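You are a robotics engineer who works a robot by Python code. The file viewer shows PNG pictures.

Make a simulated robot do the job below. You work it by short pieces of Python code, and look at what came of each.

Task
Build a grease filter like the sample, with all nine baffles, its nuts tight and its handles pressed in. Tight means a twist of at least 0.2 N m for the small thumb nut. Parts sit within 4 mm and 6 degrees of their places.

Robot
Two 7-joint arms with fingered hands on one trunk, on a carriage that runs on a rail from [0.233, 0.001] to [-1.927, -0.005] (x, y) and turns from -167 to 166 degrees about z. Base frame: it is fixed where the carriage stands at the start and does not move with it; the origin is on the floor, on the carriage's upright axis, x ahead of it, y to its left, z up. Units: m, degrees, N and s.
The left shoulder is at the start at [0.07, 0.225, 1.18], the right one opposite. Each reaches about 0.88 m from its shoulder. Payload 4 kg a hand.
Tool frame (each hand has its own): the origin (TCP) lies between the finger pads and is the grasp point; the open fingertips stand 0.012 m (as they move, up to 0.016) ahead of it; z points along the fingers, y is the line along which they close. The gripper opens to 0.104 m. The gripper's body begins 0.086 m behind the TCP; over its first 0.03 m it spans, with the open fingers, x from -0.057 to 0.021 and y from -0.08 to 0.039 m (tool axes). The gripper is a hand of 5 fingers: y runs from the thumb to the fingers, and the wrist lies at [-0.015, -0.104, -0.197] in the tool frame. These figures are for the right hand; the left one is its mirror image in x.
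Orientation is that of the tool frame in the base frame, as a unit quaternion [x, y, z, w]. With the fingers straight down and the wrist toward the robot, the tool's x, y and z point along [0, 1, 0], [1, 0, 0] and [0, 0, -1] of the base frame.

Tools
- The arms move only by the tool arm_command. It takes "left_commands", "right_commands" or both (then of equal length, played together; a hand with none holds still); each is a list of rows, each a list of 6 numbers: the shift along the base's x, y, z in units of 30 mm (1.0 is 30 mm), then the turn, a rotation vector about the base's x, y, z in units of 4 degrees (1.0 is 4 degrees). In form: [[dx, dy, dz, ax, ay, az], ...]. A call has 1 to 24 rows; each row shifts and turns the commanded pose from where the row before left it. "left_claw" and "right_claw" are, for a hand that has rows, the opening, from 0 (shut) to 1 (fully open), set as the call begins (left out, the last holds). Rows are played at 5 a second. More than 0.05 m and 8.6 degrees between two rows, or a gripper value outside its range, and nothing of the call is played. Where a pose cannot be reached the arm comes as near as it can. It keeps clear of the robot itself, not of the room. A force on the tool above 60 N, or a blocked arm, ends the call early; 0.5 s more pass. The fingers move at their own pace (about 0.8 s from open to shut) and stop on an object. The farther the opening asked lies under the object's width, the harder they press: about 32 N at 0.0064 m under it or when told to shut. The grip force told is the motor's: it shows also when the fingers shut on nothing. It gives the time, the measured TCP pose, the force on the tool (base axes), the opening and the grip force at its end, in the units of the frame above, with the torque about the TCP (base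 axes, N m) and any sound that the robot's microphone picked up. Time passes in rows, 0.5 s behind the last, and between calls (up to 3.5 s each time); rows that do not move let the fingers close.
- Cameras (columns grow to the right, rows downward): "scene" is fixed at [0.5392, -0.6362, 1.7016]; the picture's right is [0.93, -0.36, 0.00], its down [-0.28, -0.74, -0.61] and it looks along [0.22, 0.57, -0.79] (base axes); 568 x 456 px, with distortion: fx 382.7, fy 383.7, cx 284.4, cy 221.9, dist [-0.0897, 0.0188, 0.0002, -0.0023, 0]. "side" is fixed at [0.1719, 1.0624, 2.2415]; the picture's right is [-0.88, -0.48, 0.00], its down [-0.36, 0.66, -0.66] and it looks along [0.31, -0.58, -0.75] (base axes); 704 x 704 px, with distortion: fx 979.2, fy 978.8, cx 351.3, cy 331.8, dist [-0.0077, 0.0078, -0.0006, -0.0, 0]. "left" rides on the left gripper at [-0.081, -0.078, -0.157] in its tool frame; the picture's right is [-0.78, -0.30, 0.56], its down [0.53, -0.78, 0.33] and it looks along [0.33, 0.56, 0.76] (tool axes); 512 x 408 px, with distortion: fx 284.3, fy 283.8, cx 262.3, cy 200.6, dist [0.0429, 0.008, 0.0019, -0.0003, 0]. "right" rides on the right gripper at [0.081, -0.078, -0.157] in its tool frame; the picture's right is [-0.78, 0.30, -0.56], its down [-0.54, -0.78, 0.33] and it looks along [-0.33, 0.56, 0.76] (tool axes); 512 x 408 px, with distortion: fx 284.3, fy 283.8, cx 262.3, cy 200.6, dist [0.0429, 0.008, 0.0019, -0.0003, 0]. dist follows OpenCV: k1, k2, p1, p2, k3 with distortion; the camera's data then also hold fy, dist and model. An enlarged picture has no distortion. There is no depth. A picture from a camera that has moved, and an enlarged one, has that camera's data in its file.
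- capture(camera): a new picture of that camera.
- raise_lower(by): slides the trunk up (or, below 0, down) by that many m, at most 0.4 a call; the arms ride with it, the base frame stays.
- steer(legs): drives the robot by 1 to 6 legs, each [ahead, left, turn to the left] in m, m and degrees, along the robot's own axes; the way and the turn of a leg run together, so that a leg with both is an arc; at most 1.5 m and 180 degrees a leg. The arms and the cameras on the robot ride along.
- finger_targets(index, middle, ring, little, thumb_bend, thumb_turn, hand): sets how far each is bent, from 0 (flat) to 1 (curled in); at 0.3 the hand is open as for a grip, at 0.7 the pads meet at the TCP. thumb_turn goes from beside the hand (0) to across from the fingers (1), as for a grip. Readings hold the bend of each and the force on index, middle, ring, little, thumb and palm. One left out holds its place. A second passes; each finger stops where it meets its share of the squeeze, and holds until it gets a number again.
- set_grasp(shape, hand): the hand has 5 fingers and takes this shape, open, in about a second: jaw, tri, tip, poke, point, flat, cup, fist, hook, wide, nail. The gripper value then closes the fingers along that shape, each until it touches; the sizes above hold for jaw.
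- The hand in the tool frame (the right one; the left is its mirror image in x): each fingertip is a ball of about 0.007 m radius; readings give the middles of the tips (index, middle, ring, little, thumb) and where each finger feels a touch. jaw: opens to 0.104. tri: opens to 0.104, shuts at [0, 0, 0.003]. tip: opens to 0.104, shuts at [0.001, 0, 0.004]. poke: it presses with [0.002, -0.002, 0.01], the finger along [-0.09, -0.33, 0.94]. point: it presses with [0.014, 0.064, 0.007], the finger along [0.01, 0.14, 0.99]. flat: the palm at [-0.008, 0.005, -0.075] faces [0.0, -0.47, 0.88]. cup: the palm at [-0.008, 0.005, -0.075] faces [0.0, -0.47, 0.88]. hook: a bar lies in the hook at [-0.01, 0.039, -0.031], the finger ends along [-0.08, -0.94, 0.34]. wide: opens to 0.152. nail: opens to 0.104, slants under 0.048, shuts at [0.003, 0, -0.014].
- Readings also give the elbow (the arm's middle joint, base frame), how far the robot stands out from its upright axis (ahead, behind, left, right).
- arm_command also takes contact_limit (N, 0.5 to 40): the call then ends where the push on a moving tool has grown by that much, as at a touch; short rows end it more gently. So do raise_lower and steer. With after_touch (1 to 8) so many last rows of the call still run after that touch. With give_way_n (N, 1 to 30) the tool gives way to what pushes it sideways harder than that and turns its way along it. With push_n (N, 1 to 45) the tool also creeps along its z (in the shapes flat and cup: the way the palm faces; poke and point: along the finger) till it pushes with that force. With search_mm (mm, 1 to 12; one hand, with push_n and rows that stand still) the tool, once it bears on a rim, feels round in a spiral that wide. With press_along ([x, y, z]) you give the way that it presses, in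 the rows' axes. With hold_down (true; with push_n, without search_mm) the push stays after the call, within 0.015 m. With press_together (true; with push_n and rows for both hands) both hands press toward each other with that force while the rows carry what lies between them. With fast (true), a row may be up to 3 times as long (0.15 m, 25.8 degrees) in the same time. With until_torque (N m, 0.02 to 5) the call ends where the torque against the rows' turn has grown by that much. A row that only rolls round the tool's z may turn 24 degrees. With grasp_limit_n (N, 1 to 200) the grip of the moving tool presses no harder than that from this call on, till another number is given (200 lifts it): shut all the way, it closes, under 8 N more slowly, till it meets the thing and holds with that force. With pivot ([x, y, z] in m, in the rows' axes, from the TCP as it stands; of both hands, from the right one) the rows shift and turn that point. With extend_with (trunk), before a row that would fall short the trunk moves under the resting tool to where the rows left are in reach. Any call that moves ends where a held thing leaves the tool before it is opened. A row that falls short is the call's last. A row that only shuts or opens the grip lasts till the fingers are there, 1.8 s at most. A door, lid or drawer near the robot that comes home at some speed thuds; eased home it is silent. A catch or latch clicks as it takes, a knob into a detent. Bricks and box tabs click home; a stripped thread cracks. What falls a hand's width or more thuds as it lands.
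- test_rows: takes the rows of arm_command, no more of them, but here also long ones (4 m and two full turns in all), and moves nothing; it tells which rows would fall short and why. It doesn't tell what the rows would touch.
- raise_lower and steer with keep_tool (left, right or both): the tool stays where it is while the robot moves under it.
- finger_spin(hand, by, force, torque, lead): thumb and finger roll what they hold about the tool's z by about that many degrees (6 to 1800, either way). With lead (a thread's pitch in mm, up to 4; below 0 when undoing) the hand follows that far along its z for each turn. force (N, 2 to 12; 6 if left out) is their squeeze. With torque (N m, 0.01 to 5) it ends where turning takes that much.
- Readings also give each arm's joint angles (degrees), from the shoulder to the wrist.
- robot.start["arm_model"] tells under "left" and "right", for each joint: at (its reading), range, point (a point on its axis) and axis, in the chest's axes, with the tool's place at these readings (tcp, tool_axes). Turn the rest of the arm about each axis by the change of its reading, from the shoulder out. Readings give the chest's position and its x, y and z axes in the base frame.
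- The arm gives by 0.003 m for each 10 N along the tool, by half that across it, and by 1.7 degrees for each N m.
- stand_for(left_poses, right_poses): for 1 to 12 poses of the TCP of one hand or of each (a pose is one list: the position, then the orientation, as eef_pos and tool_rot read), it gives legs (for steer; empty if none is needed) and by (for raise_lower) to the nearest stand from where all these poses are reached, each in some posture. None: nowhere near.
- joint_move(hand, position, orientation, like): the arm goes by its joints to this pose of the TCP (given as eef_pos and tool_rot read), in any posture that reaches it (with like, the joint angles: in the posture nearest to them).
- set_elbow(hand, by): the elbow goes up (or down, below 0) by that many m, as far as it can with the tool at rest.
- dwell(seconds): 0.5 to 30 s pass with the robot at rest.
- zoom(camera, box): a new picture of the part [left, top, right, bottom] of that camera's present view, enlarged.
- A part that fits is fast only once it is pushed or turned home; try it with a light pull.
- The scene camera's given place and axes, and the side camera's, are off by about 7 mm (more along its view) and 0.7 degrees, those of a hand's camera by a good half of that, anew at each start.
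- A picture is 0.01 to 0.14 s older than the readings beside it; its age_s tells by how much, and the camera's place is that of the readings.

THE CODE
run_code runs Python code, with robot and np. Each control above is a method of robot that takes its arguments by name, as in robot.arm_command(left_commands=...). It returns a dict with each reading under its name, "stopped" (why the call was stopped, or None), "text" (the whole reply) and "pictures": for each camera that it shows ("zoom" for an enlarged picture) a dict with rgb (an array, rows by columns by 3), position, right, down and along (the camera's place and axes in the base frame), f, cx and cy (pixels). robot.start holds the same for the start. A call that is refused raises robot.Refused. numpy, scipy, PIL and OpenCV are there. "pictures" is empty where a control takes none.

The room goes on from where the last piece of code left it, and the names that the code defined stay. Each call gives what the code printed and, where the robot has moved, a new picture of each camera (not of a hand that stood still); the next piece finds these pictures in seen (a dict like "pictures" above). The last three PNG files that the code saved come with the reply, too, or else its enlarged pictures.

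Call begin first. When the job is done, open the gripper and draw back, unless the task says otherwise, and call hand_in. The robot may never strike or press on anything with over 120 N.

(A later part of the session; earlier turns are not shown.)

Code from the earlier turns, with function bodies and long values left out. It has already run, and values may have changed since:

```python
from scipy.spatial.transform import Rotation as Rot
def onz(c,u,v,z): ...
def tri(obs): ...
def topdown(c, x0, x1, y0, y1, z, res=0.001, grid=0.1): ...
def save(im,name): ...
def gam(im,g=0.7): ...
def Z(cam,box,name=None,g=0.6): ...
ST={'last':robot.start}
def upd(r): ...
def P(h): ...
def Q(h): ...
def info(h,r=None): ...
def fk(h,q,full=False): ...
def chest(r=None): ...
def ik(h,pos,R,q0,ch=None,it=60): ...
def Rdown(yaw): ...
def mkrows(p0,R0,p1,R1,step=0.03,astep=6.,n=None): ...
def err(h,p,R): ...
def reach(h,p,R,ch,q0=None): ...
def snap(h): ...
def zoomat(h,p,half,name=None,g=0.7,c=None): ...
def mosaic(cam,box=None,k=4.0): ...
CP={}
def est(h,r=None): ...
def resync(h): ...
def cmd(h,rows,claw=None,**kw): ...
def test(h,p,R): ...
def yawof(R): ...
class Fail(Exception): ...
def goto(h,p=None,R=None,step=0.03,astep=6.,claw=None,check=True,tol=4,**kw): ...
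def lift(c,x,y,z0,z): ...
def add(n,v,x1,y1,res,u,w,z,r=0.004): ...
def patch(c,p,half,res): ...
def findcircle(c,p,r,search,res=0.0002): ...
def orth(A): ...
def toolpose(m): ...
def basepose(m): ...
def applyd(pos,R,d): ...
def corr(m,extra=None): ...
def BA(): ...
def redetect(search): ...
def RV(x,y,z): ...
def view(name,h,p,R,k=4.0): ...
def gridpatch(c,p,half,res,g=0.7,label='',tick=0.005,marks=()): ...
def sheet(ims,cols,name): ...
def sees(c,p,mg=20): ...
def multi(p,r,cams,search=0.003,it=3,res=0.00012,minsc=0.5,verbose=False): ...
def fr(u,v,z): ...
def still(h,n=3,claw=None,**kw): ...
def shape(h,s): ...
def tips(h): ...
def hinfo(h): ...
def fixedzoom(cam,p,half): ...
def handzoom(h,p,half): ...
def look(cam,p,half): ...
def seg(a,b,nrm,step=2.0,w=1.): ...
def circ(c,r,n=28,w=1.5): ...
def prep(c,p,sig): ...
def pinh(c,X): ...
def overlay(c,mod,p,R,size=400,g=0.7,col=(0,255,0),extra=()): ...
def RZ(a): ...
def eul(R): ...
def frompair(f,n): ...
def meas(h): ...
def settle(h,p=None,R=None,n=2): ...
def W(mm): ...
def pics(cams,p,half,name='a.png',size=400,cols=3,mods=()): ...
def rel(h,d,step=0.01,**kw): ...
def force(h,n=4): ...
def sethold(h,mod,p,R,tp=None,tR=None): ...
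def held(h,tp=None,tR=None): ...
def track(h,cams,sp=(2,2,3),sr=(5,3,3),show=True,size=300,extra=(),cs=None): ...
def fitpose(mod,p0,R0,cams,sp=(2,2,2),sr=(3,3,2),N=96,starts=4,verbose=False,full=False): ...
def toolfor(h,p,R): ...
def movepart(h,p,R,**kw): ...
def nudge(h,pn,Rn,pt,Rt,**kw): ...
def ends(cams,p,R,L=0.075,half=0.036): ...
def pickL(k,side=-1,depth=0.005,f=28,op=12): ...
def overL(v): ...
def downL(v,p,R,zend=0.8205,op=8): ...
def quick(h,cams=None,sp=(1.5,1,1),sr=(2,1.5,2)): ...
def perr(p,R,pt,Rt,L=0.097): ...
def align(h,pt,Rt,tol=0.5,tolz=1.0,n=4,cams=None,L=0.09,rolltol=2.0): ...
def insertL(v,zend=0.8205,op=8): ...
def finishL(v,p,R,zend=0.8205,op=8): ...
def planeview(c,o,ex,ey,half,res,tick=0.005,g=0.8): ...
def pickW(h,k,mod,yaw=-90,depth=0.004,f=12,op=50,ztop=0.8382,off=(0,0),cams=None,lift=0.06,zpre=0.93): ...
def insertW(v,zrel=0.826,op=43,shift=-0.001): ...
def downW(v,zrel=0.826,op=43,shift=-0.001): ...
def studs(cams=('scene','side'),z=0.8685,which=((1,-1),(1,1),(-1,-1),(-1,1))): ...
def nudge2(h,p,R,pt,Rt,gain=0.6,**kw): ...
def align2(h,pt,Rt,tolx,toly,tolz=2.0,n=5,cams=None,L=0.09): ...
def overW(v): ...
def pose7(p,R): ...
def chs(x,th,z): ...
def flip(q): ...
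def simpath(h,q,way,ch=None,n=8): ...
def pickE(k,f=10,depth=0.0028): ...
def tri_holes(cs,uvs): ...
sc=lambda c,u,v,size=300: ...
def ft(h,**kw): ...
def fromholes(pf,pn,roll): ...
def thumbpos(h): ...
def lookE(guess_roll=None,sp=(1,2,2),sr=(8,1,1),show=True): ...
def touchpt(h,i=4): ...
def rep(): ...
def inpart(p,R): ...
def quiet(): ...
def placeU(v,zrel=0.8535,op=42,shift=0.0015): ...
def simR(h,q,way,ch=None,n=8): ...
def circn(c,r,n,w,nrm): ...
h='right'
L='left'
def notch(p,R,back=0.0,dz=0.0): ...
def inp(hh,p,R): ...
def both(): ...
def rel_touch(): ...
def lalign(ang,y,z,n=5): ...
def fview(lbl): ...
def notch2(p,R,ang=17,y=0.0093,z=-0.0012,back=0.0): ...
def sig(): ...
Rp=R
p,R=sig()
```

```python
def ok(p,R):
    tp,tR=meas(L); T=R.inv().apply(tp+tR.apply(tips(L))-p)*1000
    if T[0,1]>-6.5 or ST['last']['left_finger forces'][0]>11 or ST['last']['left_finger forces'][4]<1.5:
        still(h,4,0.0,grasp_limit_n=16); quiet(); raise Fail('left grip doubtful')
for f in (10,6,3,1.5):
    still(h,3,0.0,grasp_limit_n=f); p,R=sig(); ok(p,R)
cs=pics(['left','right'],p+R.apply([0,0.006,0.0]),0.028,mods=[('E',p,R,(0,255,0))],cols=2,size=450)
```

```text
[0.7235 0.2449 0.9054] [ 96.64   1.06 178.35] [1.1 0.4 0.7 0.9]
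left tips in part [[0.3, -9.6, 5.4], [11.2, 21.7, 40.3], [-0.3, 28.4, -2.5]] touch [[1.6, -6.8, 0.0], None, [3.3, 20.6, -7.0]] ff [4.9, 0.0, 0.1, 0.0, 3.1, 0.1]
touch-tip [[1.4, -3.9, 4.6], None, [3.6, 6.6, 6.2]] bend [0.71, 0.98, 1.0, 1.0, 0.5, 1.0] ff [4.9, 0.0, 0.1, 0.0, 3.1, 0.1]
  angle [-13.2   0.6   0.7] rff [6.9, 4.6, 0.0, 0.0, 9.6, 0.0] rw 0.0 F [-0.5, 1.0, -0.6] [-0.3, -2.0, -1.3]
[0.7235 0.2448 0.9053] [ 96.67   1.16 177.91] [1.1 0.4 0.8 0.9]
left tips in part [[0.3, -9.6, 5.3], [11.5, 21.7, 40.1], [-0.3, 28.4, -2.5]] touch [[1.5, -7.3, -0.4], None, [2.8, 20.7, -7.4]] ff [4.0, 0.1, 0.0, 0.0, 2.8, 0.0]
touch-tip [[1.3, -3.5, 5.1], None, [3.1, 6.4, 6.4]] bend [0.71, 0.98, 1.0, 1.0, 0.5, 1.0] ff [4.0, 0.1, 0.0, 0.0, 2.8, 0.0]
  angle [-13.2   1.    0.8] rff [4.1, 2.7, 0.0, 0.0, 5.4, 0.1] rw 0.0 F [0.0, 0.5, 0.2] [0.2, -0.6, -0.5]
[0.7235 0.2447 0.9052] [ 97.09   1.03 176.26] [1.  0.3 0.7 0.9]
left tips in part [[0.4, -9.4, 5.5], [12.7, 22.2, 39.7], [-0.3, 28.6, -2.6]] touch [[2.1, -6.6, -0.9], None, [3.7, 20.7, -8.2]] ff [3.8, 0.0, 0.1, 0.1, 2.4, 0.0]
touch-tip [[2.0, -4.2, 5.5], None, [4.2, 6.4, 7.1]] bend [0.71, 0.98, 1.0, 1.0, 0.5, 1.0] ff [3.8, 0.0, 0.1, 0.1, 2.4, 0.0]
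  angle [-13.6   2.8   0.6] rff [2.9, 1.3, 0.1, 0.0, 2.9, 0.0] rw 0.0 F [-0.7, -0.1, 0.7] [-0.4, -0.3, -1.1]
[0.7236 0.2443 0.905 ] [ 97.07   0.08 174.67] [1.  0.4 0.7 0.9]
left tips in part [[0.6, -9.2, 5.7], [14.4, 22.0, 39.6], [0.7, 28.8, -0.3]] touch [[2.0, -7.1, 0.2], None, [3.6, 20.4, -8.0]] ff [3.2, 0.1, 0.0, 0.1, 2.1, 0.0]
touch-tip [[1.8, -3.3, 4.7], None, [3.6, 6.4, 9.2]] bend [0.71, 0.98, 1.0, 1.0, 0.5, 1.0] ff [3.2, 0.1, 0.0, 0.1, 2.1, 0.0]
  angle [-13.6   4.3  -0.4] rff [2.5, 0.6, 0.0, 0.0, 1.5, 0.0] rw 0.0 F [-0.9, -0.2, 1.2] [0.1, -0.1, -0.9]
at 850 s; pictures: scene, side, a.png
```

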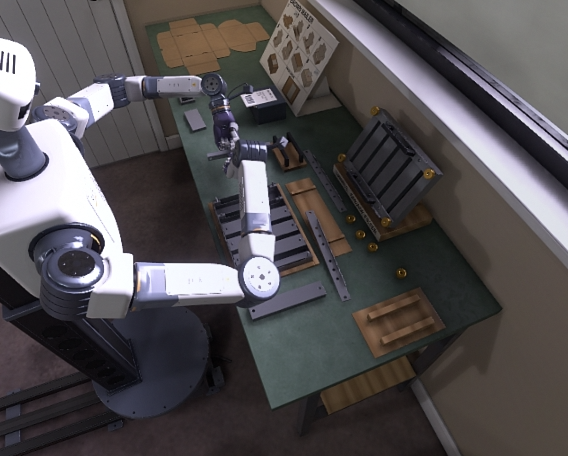

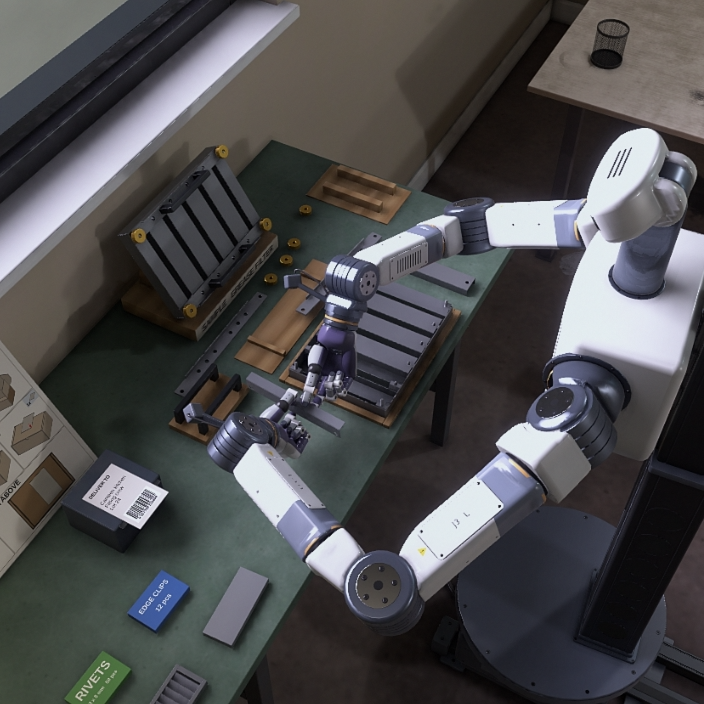

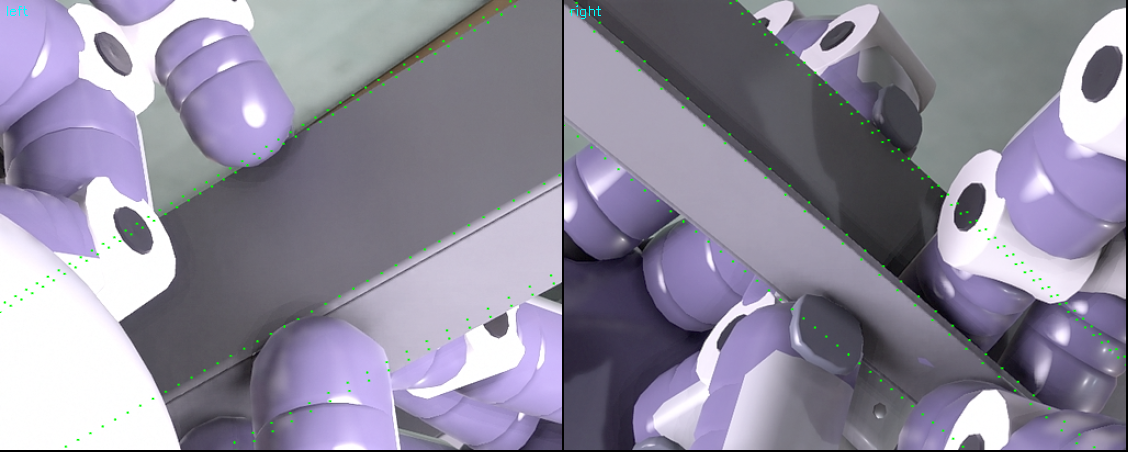

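```python
still(h,3,W(4)); p,R=sig(); ok(p,R)
for i in range(2):
    still(h,6); p,R=sig(); ok(p,R)
inp(h,p,R)
cs=pics(['left','right'],p+R.apply([0,0.006,0.0]),0.028,mods=[('E',p,R,(0,255,0))],cols=2,size=450)
```

```text
[0.7238 0.2439 0.9048] [ 95.52  -0.92 170.23] [1.  0.4 0.7 0.9]
left tips in part [[1.1, -9.2, 5.8], [18.1, 20.7, 39.5], [0.6, 27.3, 0.8]] touch [[2.3, -6.2, -0.3], None, [3.2, 20.7, -5.9]] ff [4.1, 0.1, 0.0, 0.0, 1.8, 0.0]
touch-tip [[2.0, -4.2, 5.1], None, [3.8, 5.0, 7.4]] bend [0.71, 0.98, 1.0, 1.0, 0.5, 1.0] ff [4.1, 0.1, 0.0, 0.0, 1.8, 0.0]
  angle [-11.9   8.6  -1.3] rff [0.0, 0.1, 0.0, 0.1, 0.0, 0.0] rw 0.0045 F [-0.1, -0.4, -0.2] [0.0, 0.1, 0.8]
[0.7238 0.2436 0.9046] [ 95.9   -0.72 170.27] [1.  0.4 0.7 1. ]
left tips in part [[1.0, -9.0, 6.1], [18.1, 21.2, 39.5], [0.4, 27.4, 0.8]] touch [[-0.5, -7.0, -0.1], None, [4.0, 20.2, -7.1]] ff [5.0, 0.1, 0.0, 0.0, 2.1, 0.0]
touch-tip [[-0.7, -3.3, 5.8], None, [4.9, 5.3, 8.6]] bend [0.71, 0.98, 1.0, 1.0, 0.5, 1.0] ff [5.0, 0.1, 0.0, 0.0, 2.1, 0.0]
  angle [-12.4   8.7  -1.1] rff [0.6, 0.0, 0.0, 0.1, 0.1, 0.0] rw 0.0033 F [-0.1, 0.5, -0.2] [0.1, -0.8, -0.4]
[0.7238 0.2436 0.904 ] [ 97.13  -0.1  170.25] [1.  0.4 0.7 1. ]
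left tips in part [[1.8, -7.6, 7.1], [17.8, 22.8, 38.9], [1.4, 28.6, -0.2]] touch [[2.3, -7.0, -0.1], None, [3.4, 19.7, -6.8]] ff [5.7, 0.0, 0.1, 0.0, 1.6, 0.0]
touch-tip [[1.5, -2.2, 6.7], None, [3.2, 7.1, 8.1]] bend [0.71, 0.98, 1.0, 1.0, 0.5, 1.0] ff [5.7, 0.0, 0.1, 0.0, 1.6, 0.0]
  angle [-13.6   8.7  -0.6] rff [0.1, 0.1, 0.0, 0.0, 0.0, 0.0] rw 0.0034 F [0.1, 0.4, 0.4] [0.2, -0.1, -0.6]
right tips in part [[11.4, 10.8, -10.4], [28.6, 10.4, -15.1], [21.4, 29.6, -13.3]] touch [None, None, None] ff [0.1, 0.1, 0.0, 0.0, 0.0, 0.0]
at 854 s; pictures: scene, right, side, a.png
```

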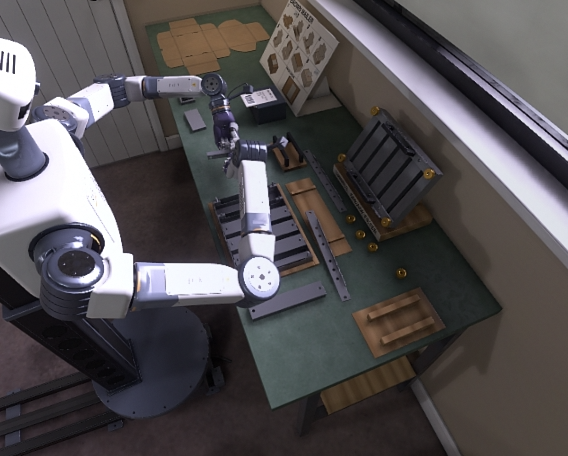

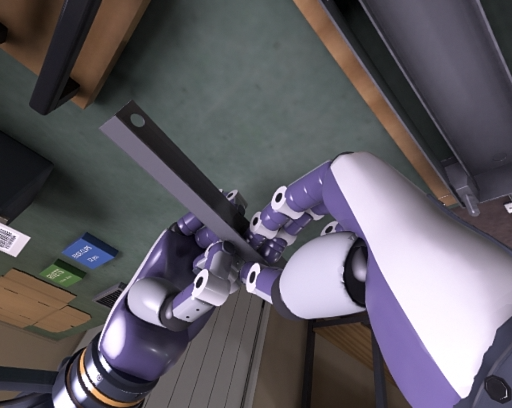

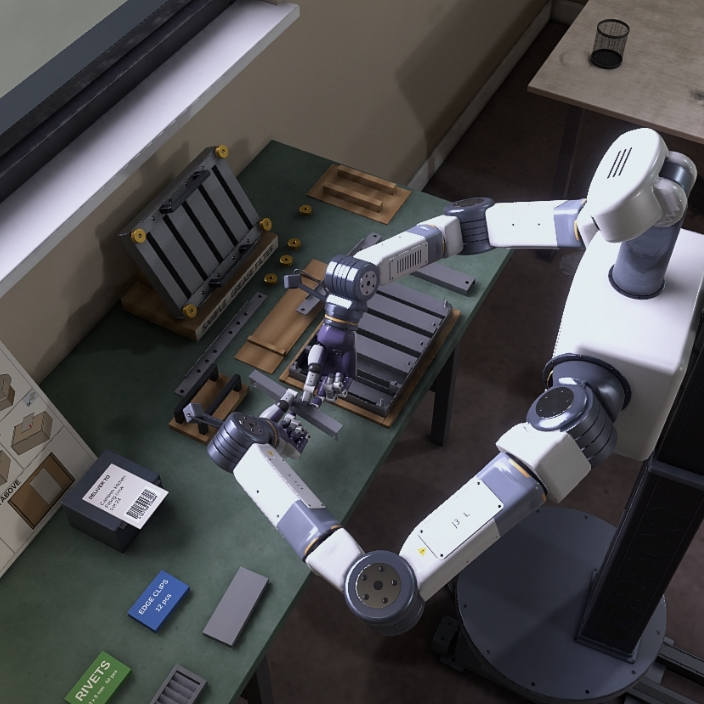

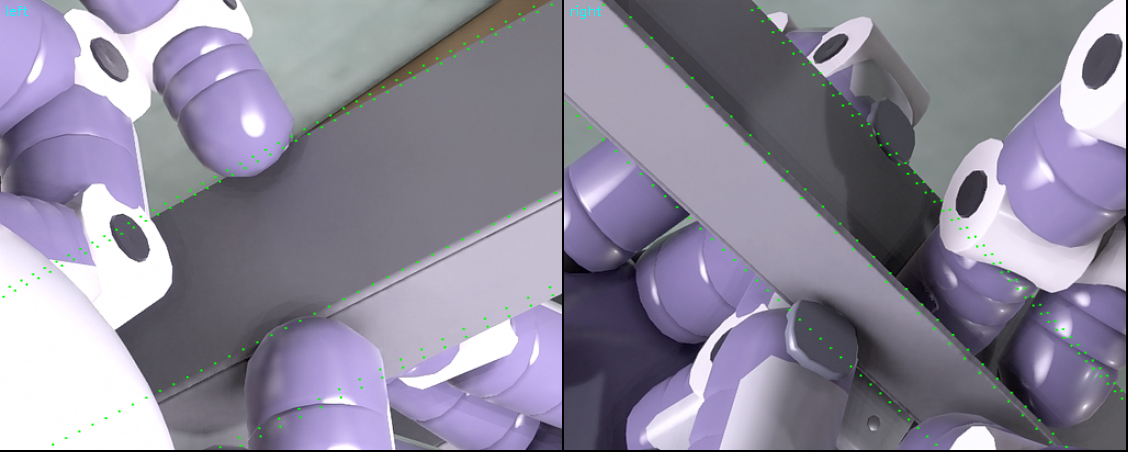

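```python
def sig2():
    p,R,q=quick(h,['right','side','left'],sp=(2,3,3),sr=(5,3,5)); tp,tR=meas(L); r=ST['last']
    T=R.inv().apply(tp+tR.apply(tips(L))-p)*1000; a=np.degrees((R.inv()*tR*Rdown(-90).inv()).as_rotvec())
    print(r['time'],'idx',T[0].round(1),'th',T[4].round(1),'ang',a.round(1),'ff',r['left_finger forces'],'gf',r['left_finger_force'],'w',r['left_gripper_width'],'rff',r['right_finger forces'],'off',(tR.inv().apply(p-tp)*1000).round(1)); return p,R
for i in range(6):
    p,R=sig2(); 
    if ST['last']['left_finger forces'][0]>11: still(h,4,0.0,grasp_limit_n=16); break
    still(h,5)
cs=pics(['left','right'],p+R.apply([0,0.006,0.0]),0.028,mods=[('E',p,R,(0,255,0))],cols=2,size=450)
```

```text
853.8 idx [ 1.8 -7.6  7.1] th [ 1.4 28.5 -0.2] ang [-13.6   8.8  -0.7] ff [5.7, 0.0, 0.1, 0.0, 1.6, 0.0] gf 4.1 w 0.0234 rff [0.1, 0.1, 0.0, 0.0, 0.0, 0.0] off [-2.6 10.  -9.5]
854.9 idx [ 2.1 -7.2  7.3] th [ 0.9 27.2 -1.6] ang [-13.6   8.8   0. ] ff [7.0, 0.0, 0.0, 0.0, 1.8, 0.1] gf 3.8 w 0.0227 rff [0.5, 0.1, 0.0, 0.0, 0.0, 0.1] off [-2.7 10.3 -9.1]
856.0 idx [-0.5 -8.   8.7] th [ 8.6 25.4  3.9] ang [ -8.2  16.3 -16.8] ff [3.4, 0.1, 0.0, 0.0, 1.9, 0.0] gf 4.3 w 0.0216 rff [0.0, 0.0, 0.1, 0.0, 0.1, 0.0] off [-1.5  9.  -7.1]
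857.1 idx [ -3.8 -13.8  12.8] th [ 3.  20.1  7.9] ang [ -8.6  19.  -13.1] ff [3.4, 0.0, 0.0, 0.1, 1.9, 0.0] gf 4.2 w 0.0216 rff [0.1, 0.0, 0.0, 0.0, 0.2, 0.1] off [ 2.2  1.8 -5.2]
858.2 idx [ -3.9 -13.7  12.8] th [ 2.9 20.2  7.9] ang [ -8.6  18.8 -13. ] ff [3.4, 0.1, 0.0, 0.0, 1.9, 0.0] gf 4.6 w 0.0216 rff [0.0, 0.1, 0.0, 0.1, 0.0, 0.0] off [ 2.3  1.9 -5.2]
859.3 idx [ -4.  -13.8  12.8] th [ 2.8 20.1  7.8] ang [ -8.7  18.7 -13.1] ff [3.4, 0.2, 0.0, 0.0, 1.9, 0.0] gf 4.1 w 0.0216 rff [0.1, 0.0, 0.0, 0.0, 0.1, 0.0] off [ 2.3  1.8 -5.3]
at 860 s; pictures: scene, side, a.png
```

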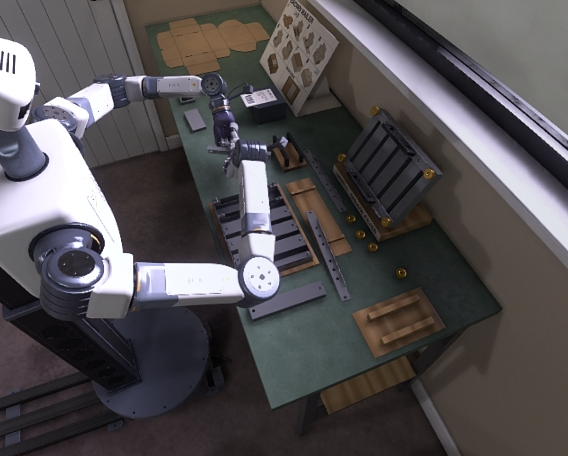

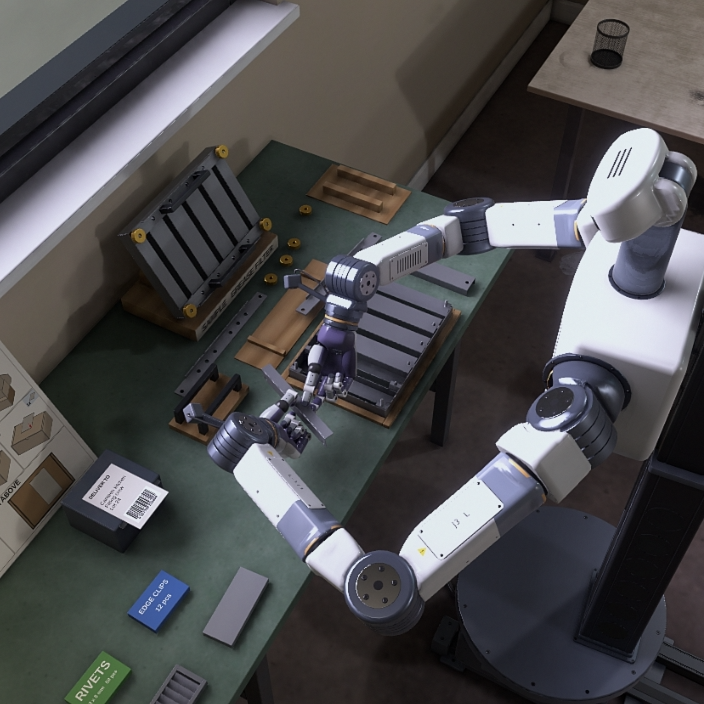

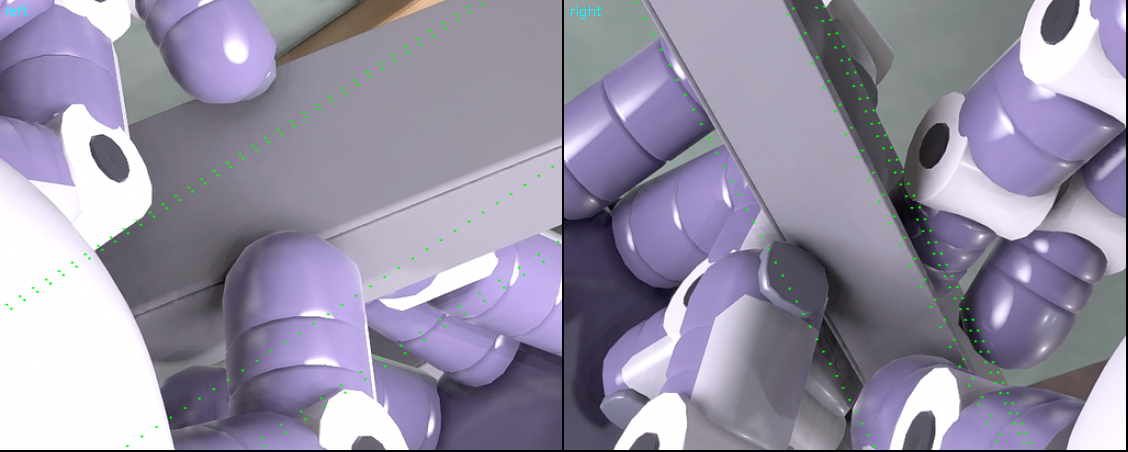

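```python
tp,tR=meas(L)
p0=np.array([0.724,0.244,0.905]); best=None
cs=[look(c,q,0.05) for c,q in [('side',[0.79,0.21,0.905]),('side',[0.655,0.28,0.905]),('left',[0.79,0.21,0.905]),('right',[0.79,0.21,0.905]),('right',[0.73,0.243,0.912]),('scene',[0.655,0.28,0.905])]]
for yaw in (145,152,160):
    R0=Rot.from_euler('xyz',[93,0,yaw],degrees=True)
    p,R,q=fitpose('E',p0,R0,cs,(3,3,3),(6,4,4),full=True); print(p,eul(R),q.round(1))
    if best is None or q.sum()>best[2].sum(): best=(p,R,q)
p,R,q=best; inp(L,p,R); inp(h,p,R)
sheet([overlay(c,'E',p,R,330) for c in cs if c is not None],3,'a.png')
```

```text
[0.7234 0.2419 0.9036] [ 94.88  -3.41 154.3 ] [0.4 0.7 0.7 0.6 0.3 0.7]
[0.7235 0.2419 0.9036] [ 94.89  -3.39 154.28] [0.4 0.8 0.7 0.6 0.4 0.7]
[0.7235 0.2419 0.9036] [ 94.9   -3.4  154.29] [0.4 0.8 0.7 0.6 0.4 0.7]
left tips in part [[3.1, -6.7, 7.2], [30.0, 19.5, 35.0], [3.8, 27.8, 2.0]] touch [[3.3, -3.4, -1.3], None, [3.9, 20.4, -5.2]] ff [3.5, 0.1, 0.0, 0.1, 1.9, 0.1]
right tips in part [[10.8, 10.7, -11.4], [24.8, 9.5, -20.1], [20.2, 29.0, -15.7]] touch [None, None, None] ff [0.0, 0.1, 0.0, 0.0, 0.0, 0.0]
at 860 s; pictures: a.png
```

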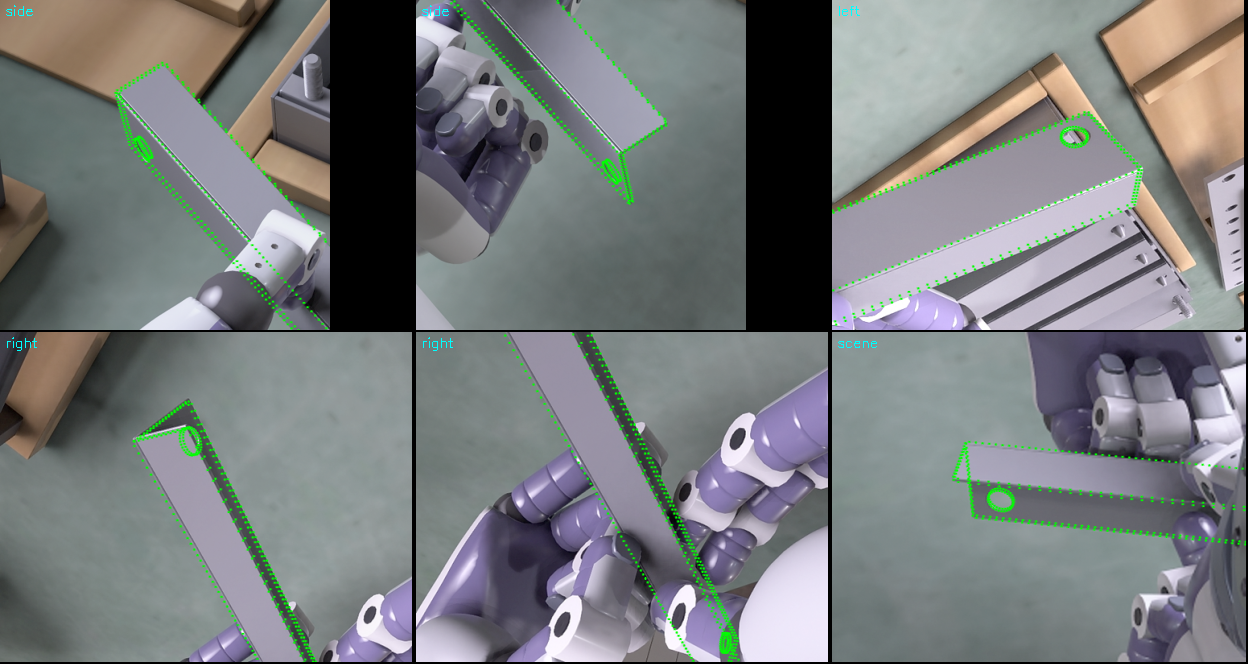

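```python
piv=p+R.apply([0.0108,0.0194,-0.0114]); dR=R*RV(0,-24,0)*R.inv(); print(np.degrees(dR.as_rotvec()))
Rn=dR*R; pn=piv+dR.apply(p-piv); tpR,tRR=meas(h); T=Rn.inv().apply(tpR+tRR.apply(tips(h))-pn)*1000; print(T[[0,1,4]].round(1))
assert -14<T[1,2]<-10
goto(L,piv+dR.apply(CP[L][0]-piv),dR*CP[L][1],step=0.003,astep=2.5)
sethold(h,'E',pn,Rn); p,R=both(); inp(h,p,R)
tpR,tRR=meas(h); T=R.inv().apply(tpR+tRR.apply(tips(h))-p)*1000
if T[[0,1,4],2].min()>-17.5:
    still(h,4,0.0,grasp_limit_n=16); still(L,5,W(40)); still(h,2); p,R=both(); inp(h,p,R)
cs=pics(['left','right','side'],p+R.apply([0,0.006,0.0]),0.036,mods=[('E',p,R,(0,255,0))],cols=3,size=360)
```

```text
[ -2.1617  -1.2272 -23.8709]
[[ 10.8  10.7 -11.4]
 [ 20.    9.5 -25. ]
 [ 17.6  29.  -19.1]]
Traceback (most recent call last):
  File "code132", line 3, in <module>
    assert -14<T[1,2]<-10
           ^^^^^^^^^^^^^^
AssertionError
at 860 s; pictures: none, as the robot has not moved
```

```python
dR=R*RV(0,24,0)*R.inv(); print(np.degrees(dR.as_rotvec()))
Rn=dR*R; pn=piv+dR.apply(p-piv); tpR,tRR=meas(h); T=Rn.inv().apply(tpR+tRR.apply(tips(h))-pn)*1000; print(T[[0,1,4]].round(1))
assert -15<T[1,2]<-10
goto(L,piv+dR.apply(CP[L][0]-piv),dR*CP[L][1],step=0.003,astep=2.5)
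sethold(h,'E',pn,Rn); p,R=both(); inp(h,p,R)
tpR,tRR=meas(h); T=R.inv().apply(tpR+tRR.apply(tips(h))-p)*1000
if T[[0,1,4],2].min()>-17.5:
    still(h,4,0.0,grasp_limit_n=16); still(L,5,W(40)); still(h,2); p,R=both(); inp(h,p,R)
cs=pics(['left','right','side'],p+R.apply([0,0.006,0.0]),0.036,mods=[('E',p,R,(0,255,0))],cols=3,size=360)
```

```text
[ 2.1617  1.2272 23.8709]
[[ 10.8  10.7 -11.4]
 [ 27.1   9.5 -13.6]
 [ 21.1  29.  -11.5]]
[0.7191 0.2475 0.9031] [ 93.35  -5.3  177.87] [1.1 0.7 0.8 0.8]
left tips in part [[3.6, -6.5, 7.5], [31.4, 21.3, 34.7], [4.4, 28.0, 2.2]] touch [[4.1, -2.7, -0.7], None, [4.5, 20.3, -5.0]] ff [3.1, 0.0, 0.1, 0.0, 2.0, 0.0]
right tips in part [[9.2, 11.2, -11.0], [26.4, 10.0, -14.1], [20.5, 29.6, -12.0]] touch [None, None, None] ff [0.0, 0.0, 0.0, 0.0, 0.0, 0.0]
[0.7201 0.2467 0.9043] [ 92.62  -2.   177.88] [1.  0.6 0.7 0.9]
left tips in part [[5.7, -16.3, 9.5], [27.3, 20.0, 29.0], [4.5, 37.6, -0.2]] touch [None, None, None] ff [0.1, 0.0, 0.1, 0.0, 0.0, 0.1]
right tips in part [[11.2, 15.0, -9.7], [25.8, 14.2, -14.5], [18.9, 25.4, -12.2]] touch [[11.4, 18.5, -10.3], [25.1, 18.7, -12.1], [19.6, 19.7, -11.8]] ff [8.4, 7.2, 0.1, 0.1, 14.9, 0.0]
at 867 s; pictures: scene, right, left, side, a.png
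```

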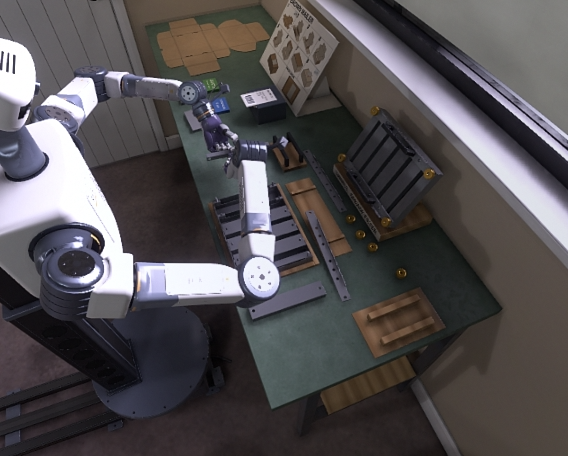

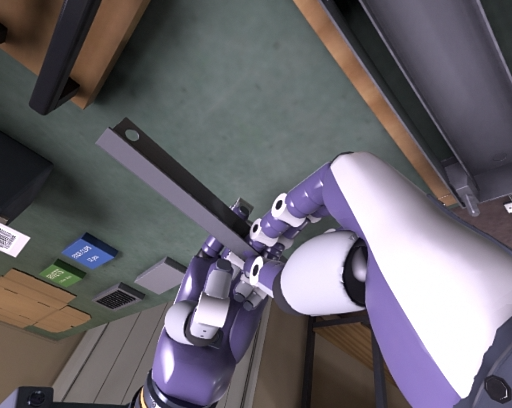

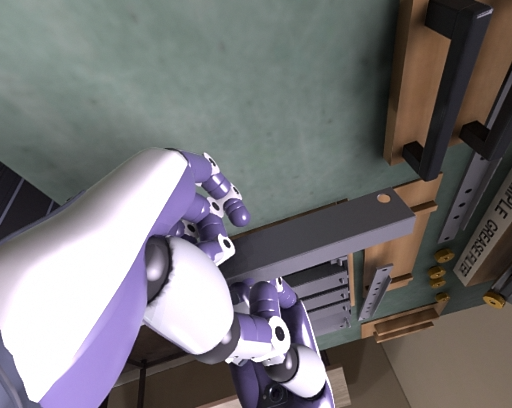

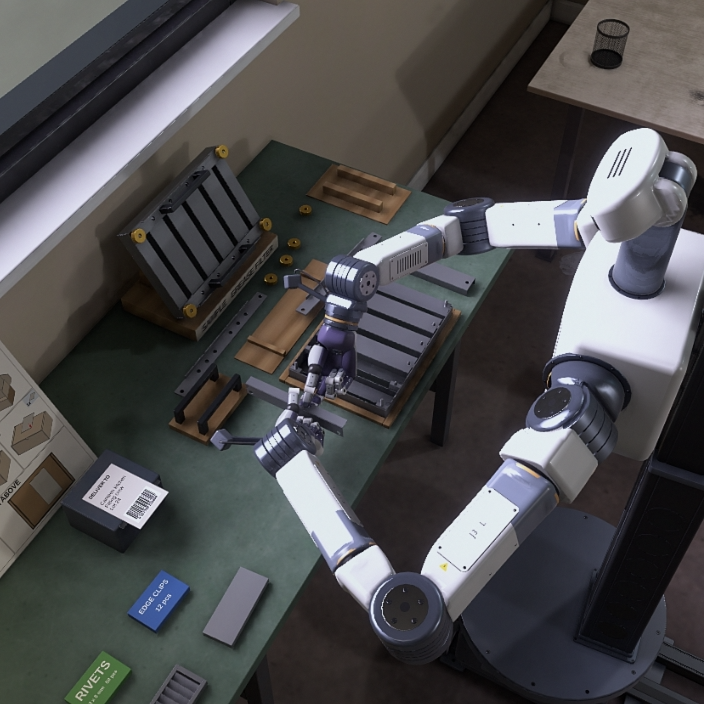

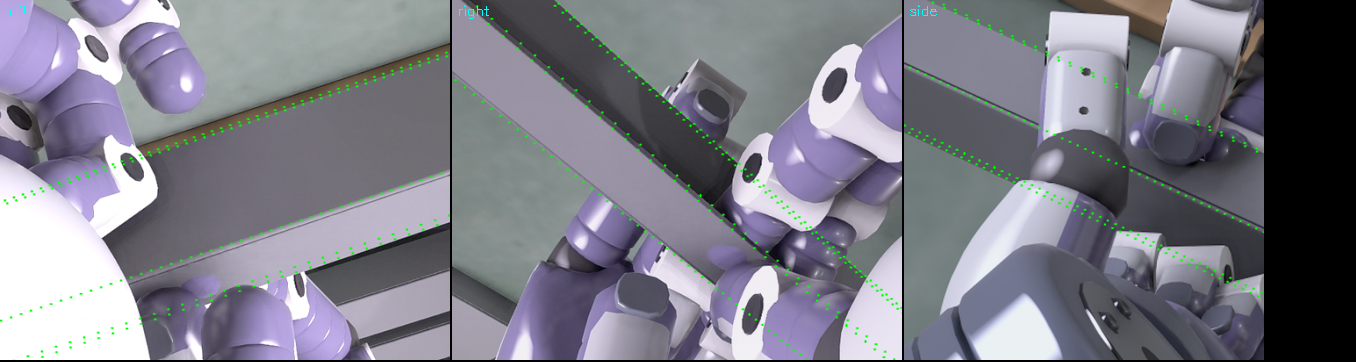

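```python
rel(L,CP[L][1].apply([0,0,-0.06])+[0,0,0.015],0.012)
shape(L,'tri'); still(L,5,W(40)); resync(L)
def notch2(p,R,ang=14,y=0.009,z=0.002,back=0.0,yw=-1.0):
    Rt=R*RV(0,yw,0)*RV(-ang,0,0)*Rdown(-90); return p+R.apply([0,y,z])-Rt.apply([0,0,back]),Rt
p,R=both(); goto(L,*notch2(p,R,back=0.035),step=0.008,astep=3); still(L,2)
p,R=both(); r=goto(L,*notch2(p,R,14,0.009,0.0022,back=0.003),step=0.005,astep=2,contact_limit=2); still(L,4,W(37))
p,R=lalign(14,0.0092,0.0021); inp(h,p,R)
still(L,8,0.0,grasp_limit_n=5); p,R=sig(); still(L,5); p,R=sig()
cs=pics(['left','right'],p+R.apply([0,-0.005,0.0]),0.022,mods=[('E',p,R,(0,255,0))],cols=2,size=450)
```

```text
[0.7222 0.2465 0.906 ] [ 91.33   2.02 175.85] [1.  0.4 0.7 0.5]
left tips in part [[19.9, 5.0, 48.2], [35.4, 5.3, 40.4], [22.6, 59.6, 36.5]] touch [None, None, None] ff [0.1, 0.0, 0.0, 0.0, 0.0, 0.0]
[0.7215 0.2469 0.9051] [ 91.78   0.68 176.68] [1.1 0.6 0.8 0.9]
left tips in part [[-12.3, -8.6, 40.3], [5.0, -9.1, 40.9], [-1.7, 45.0, 28.5]] touch [None, None, None] ff [0.0, 0.0, 0.0, 0.1, 0.0, 0.1]
[0.7215 0.2466 0.9056] [ 91.59   0.85 176.34] [1.  0.4 0.7 0.9]
left tips in part [[-10.8, -15.9, 9.1], [7.9, -14.5, 9.6], [-1.1, 35.1, -2.5]] touch [None, None, None] ff [0.0, 0.1, 0.0, 0.0, 0.0, 0.0]
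err [-1.4  1.2  5.1] [0.4 0.3 0. ]
[0.7215 0.2467 0.9054] [ 91.5    0.75 176.49] [1.1 0.5 0.7 0.8]
left tips in part [[-8.9, -18.1, 4.5], [9.8, -16.6, 5.1], [0.6, 32.8, -7.5]] touch [None, None, None] ff [0.0, 0.0, 0.0, 0.0, 0.1, 0.1]
err [ 0.4 -1.   0.3] [-0.1  0.1  0.3]
right tips in part [[9.0, 15.2, -9.2], [28.1, 14.3, -13.6], [18.1, 24.0, -12.3]] touch [[9.8, 17.9, -9.2], [27.5, 19.0, -14.3], [17.8, 19.3, -11.7]] ff [8.3, 6.7, 0.0, 0.1, 14.2, 0.0]
[0.7213 0.2448 0.904 ] [ 97.81   0.43 176.41] [1.1 0.4 0.7 1. ]
left tips in part [[-9.4, -5.3, 6.7], [9.0, -7.4, 8.1], [-0.6, 26.2, -5.7]] touch [[-9.0, -5.2, 0.4], [5.9, -7.3, -0.6], [0.2, 19.4, -5.7]] ff [1.8, 1.2, 0.1, 0.0, 4.2, 0.1]
touch-tip [[0.3, -2.3, 5.9], [-3.2, -3.1, 8.1], [0.8, 6.4, 2.4]] bend [0.64, 0.62, 1.0, 1.0, 0.62, 1.0] ff [1.8, 1.2, 0.1, 0.0, 4.2, 0.1]
  angle [-20.4  -0.8  -0.1] rff [15.9, 5.5, 0.1, 0.0, 13.7, 0.1] rw 0.0004 F [0.5, 3.0, 2.4] [0.2, -2.6, -0.1]
[0.7219 0.2451 0.9046] [ 99.26   1.37 176.76] [1.1 0.6 0.7 0.8]
left tips in part [[-9.1, -5.7, 6.4], [9.3, -7.5, 8.0], [-0.0, 26.1, -5.6]] touch [[-8.8, -6.8, -0.2], [8.1, -7.0, -0.1], [-1.0, 19.9, -4.4]] ff [1.3, 1.8, 0.0, 0.0, 4.2, 0.0]
touch-tip [[0.2, -1.5, 6.5], [-1.3, -3.5, 7.3], [-1.0, 6.1, 1.2]] bend [0.64, 0.62, 1.0, 1.0, 0.61, 1.0] ff [1.3, 1.8, 0.0, 0.0, 4.2, 0.0]
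  angle [-21.8  -1.    0.8] rff [15.9, 5.5, 0.0, 0.0, 14.5, 0.1] rw 0.0004 F [0.4, 2.5, 2.4] [-0.1, -2.7, 0.0]
at 882 s; pictures: scene, left, side, a.png
```

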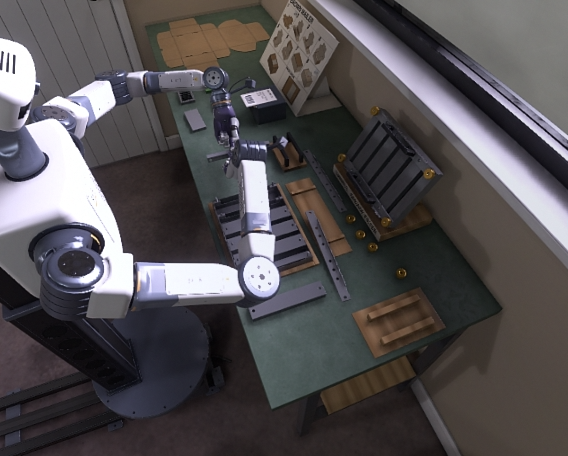

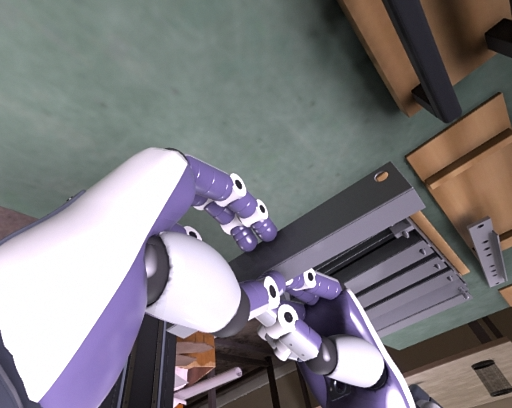

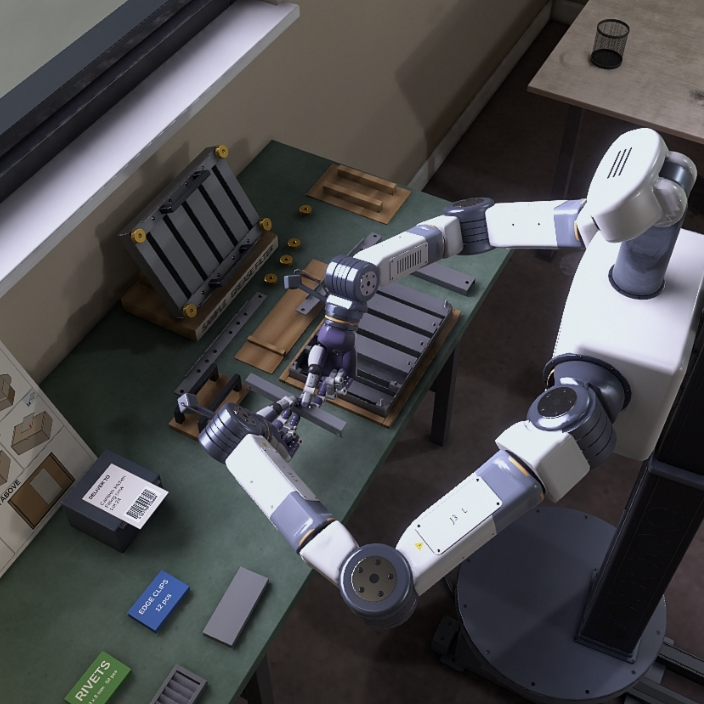

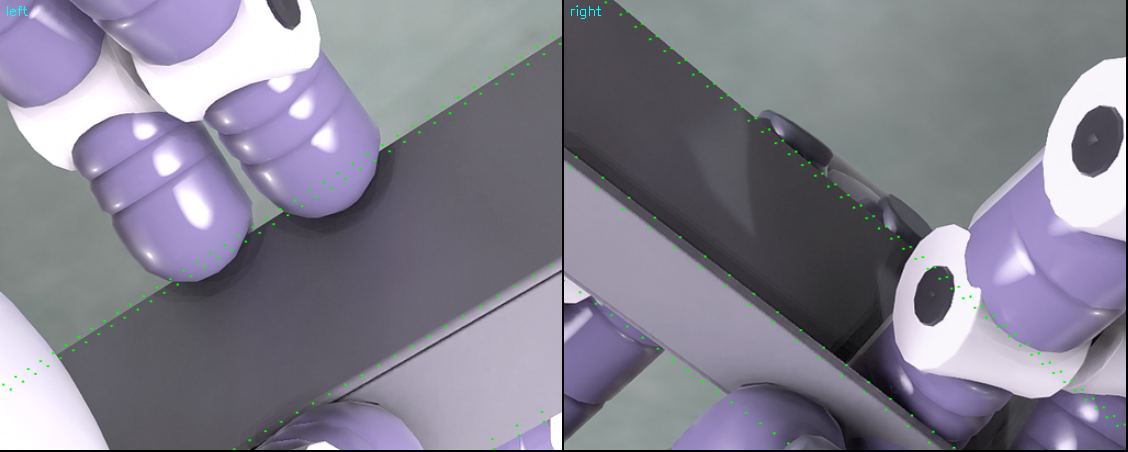

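```python
still(L,4,0.0,grasp_limit_n=6.5); p,R=sig(); still(L,5); p,R=sig()
cs=pics(['left','right'],p+R.apply([0,-0.005,0.0]),0.022,mods=[('E',p,R,(0,255,0))],cols=2,size=450)
```

```text
[0.7204 0.2444 0.9029] [100.93  -2.15 177.28] [1.  0.7 0.8 0.6]
left tips in part [[-8.7, -4.1, 5.6], [8.6, -7.2, 6.7], [-0.0, 26.9, -6.0]] touch [[-9.0, -3.8, -0.5], [3.6, -7.8, -1.3], [-0.3, 20.1, -5.5]] ff [2.2, 1.9, 0.0, 0.0, 4.8, 0.0]
touch-tip [[-0.5, -2.7, 5.5], [-5.2, -2.4, 7.4], [0.0, 6.4, 2.3]] bend [0.64, 0.62, 1.0, 1.0, 0.61, 1.0] ff [2.2, 1.9, 0.0, 0.0, 4.8, 0.0]
  angle [-23.5  -1.6  -2.7] rff [14.8, 6.2, 0.1, 0.1, 13.4, 0.0] rw 0.0004 F [-1.2, 2.5, 1.9] [0.9, -2.8, 0.2]
[0.7204 0.2442 0.9031] [100.64  -1.71 177.09] [1.1 0.4 0.8 0.9]
left tips in part [[-8.7, -4.2, 5.8], [8.6, -7.2, 6.8], [-0.3, 26.9, -5.6]] touch [[-9.2, -3.8, 0.4], [2.7, -6.4, -0.6], [0.2, 21.4, -4.1]] ff [2.2, 2.0, 0.1, 0.1, 4.5, 0.0]
touch-tip [[-0.7, -2.5, 4.8], [-6.1, -3.4, 6.4], [0.7, 5.6, 0.8]] bend [0.64, 0.62, 1.0, 1.0, 0.61, 1.0] ff [2.2, 2.0, 0.1, 0.1, 4.5, 0.0]
  angle [-23.2  -1.4  -2.2] rff [14.6, 5.9, 0.0, 0.0, 13.5, 0.0] rw 0.0004 F [-1.6, 2.2, 1.8] [1.4, -1.9, -0.1]
at 884 s; pictures: scene, side, a.png
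```

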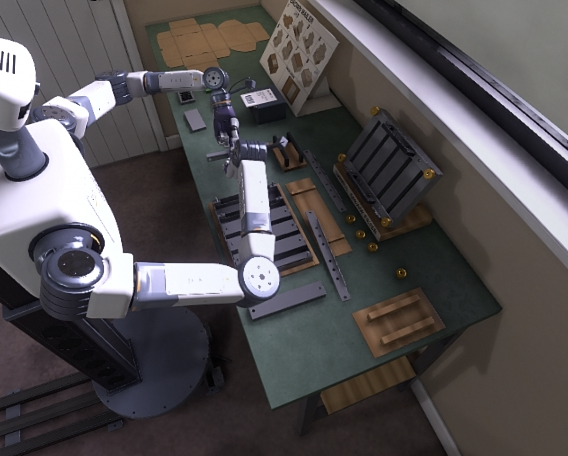

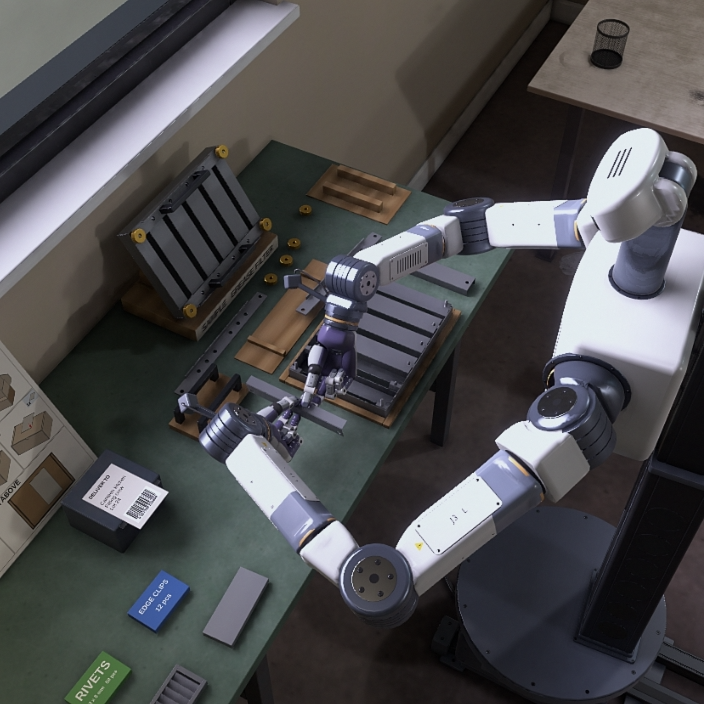

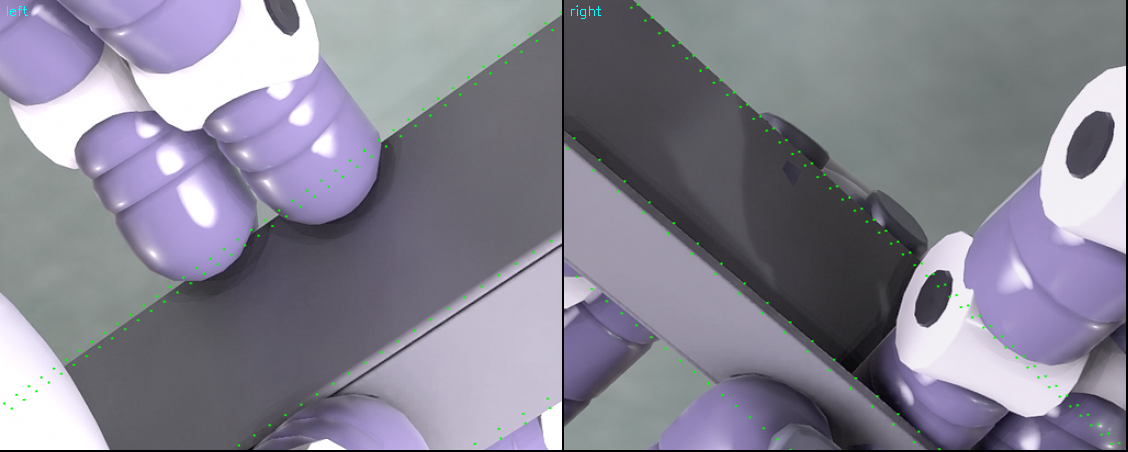

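```python
def ok(p,R):
    tp,tR=meas(L); T=R.inv().apply(tp+tR.apply(tips(L))-p)*1000; ff=ST['last']['left_finger forces']
    if T[:2,1].max()>-2.8 or min(ff[:2])<0.6:
        still(h,4,0.0,grasp_limit_n=16); quiet(); raise Fail('left grip doubtful')
rel(h,R.apply([0,0,-0.0012]),0.0012,check=False); still(h,2); p,R=sig(); ok(p,R)
for f in (10,6,3):
    still(h,3,0.0,grasp_limit_n=f); p,R=sig(); ok(p,R)
cs=pics(['left','right'],p+R.apply([0,-0.005,0.0]),0.022,mods=[('E',p,R,(0,255,0))],cols=2,size=450)
```

```text
[0.7196 0.2444 0.9038] [ 99.95  -2.11 177.25] [0.9 0.6 0.8 0.6]
left tips in part [[-9.2, -4.8, 5.0], [7.3, -7.4, 7.7], [0.0, 25.6, -5.5]] touch [[-10.6, -5.5, -0.1], [3.5, -7.4, -1.3], [0.0, 20.6, -6.1]] ff [2.7, 2.5, 0.0, 0.0, 4.3, 0.0]
touch-tip [[-1.5, -1.2, 4.9], [-4.1, -3.2, 8.2], [0.2, 4.4, 2.4]] bend [0.64, 0.62, 1.0, 1.0, 0.61, 1.0] ff [2.7, 2.5, 0.0, 0.0, 4.3, 0.0]
  angle [-22.6  -1.5  -2.7] rff [12.0, 6.0, 0.0, 0.1, 13.8, 0.1] rw 0.0004 F [-0.8, 0.8, 0.7] [1.5, -0.5, -0.4]
[0.7205 0.2445 0.9039] [ 99.78  -0.71 177.02] [0.9 0.6 0.8 0.4]
left tips in part [[-9.5, -4.3, 5.4], [8.2, -7.1, 7.7], [0.0, 25.8, -5.4]] touch [[-9.3, -5.1, 0.4], [4.1, -7.3, -1.8], [-0.1, 20.4, -5.4]] ff [2.5, 2.5, 0.0, 0.0, 4.6, 0.0]
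touch-tip [[0.0, -1.2, 5.0], [-4.4, -3.3, 8.8], [0.0, 4.9, 2.1]] bend [0.64, 0.62, 1.0, 1.0, 0.61, 1.0] ff [2.5, 2.5, 0.0, 0.0, 4.6, 0.0]
  angle [-22.4  -1.3  -1.2] rff [9.8, 3.2, 0.0, 0.0, 9.3, 0.0] rw 0.0004 F [-0.1, -0.5, 1.4] [0.3, -0.4, -1.2]
[0.7204 0.2445 0.9039] [ 99.84  -1.25 176.22] [1.  0.6 0.8 0.6]
left tips in part [[-9.5, -4.3, 5.5], [8.2, -7.3, 7.5], [0.2, 25.6, -5.4]] touch [[-9.8, -5.1, -0.9], [4.5, -7.2, -1.8], [0.4, 20.1, -4.7]] ff [2.3, 2.5, 0.1, 0.0, 4.6, 0.0]
touch-tip [[-0.3, -1.7, 6.2], [-3.8, -3.6, 8.6], [0.4, 5.3, 1.4]] bend [0.64, 0.62, 1.0, 1.0, 0.61, 1.0] ff [2.3, 2.5, 0.1, 0.0, 4.6, 0.0]
  angle [-22.4  -0.5  -1.8] rff [8.1, 1.0, 0.1, 0.0, 5.7, 0.0] rw 0.0004 F [0.2, 0.3, 1.4] [0.0, -1.0, -0.6]
[0.7202 0.2445 0.9039] [ 99.06  -1.61 176.09] [1.  0.6 0.8 0.6]
left tips in part [[-8.5, -5.6, 5.0], [8.2, -7.5, 7.7], [0.6, 25.2, -5.9]] touch [[-11.2, -6.0, -1.7], [3.6, -7.7, -1.3], [-0.1, 20.7, -6.6]] ff [2.8, 2.9, 0.0, 0.0, 5.3, 0.0]
touch-tip [[-2.7, -2.0, 6.4], [-4.7, -2.9, 8.4], [-0.5, 3.9, 2.3]] bend [0.64, 0.62, 1.0, 1.0, 0.62, 1.0] ff [2.8, 2.9, 0.0, 0.0, 5.3, 0.0]
  angle [-21.6  -0.4  -2.1] rff [5.2, 0.9, 0.0, 0.0, 2.9, 0.0] rw 0.0004 F [-0.3, 1.5, 1.1] [0.3, -0.7, 0.2]
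at 888 s; pictures: scene, side, a.png
```

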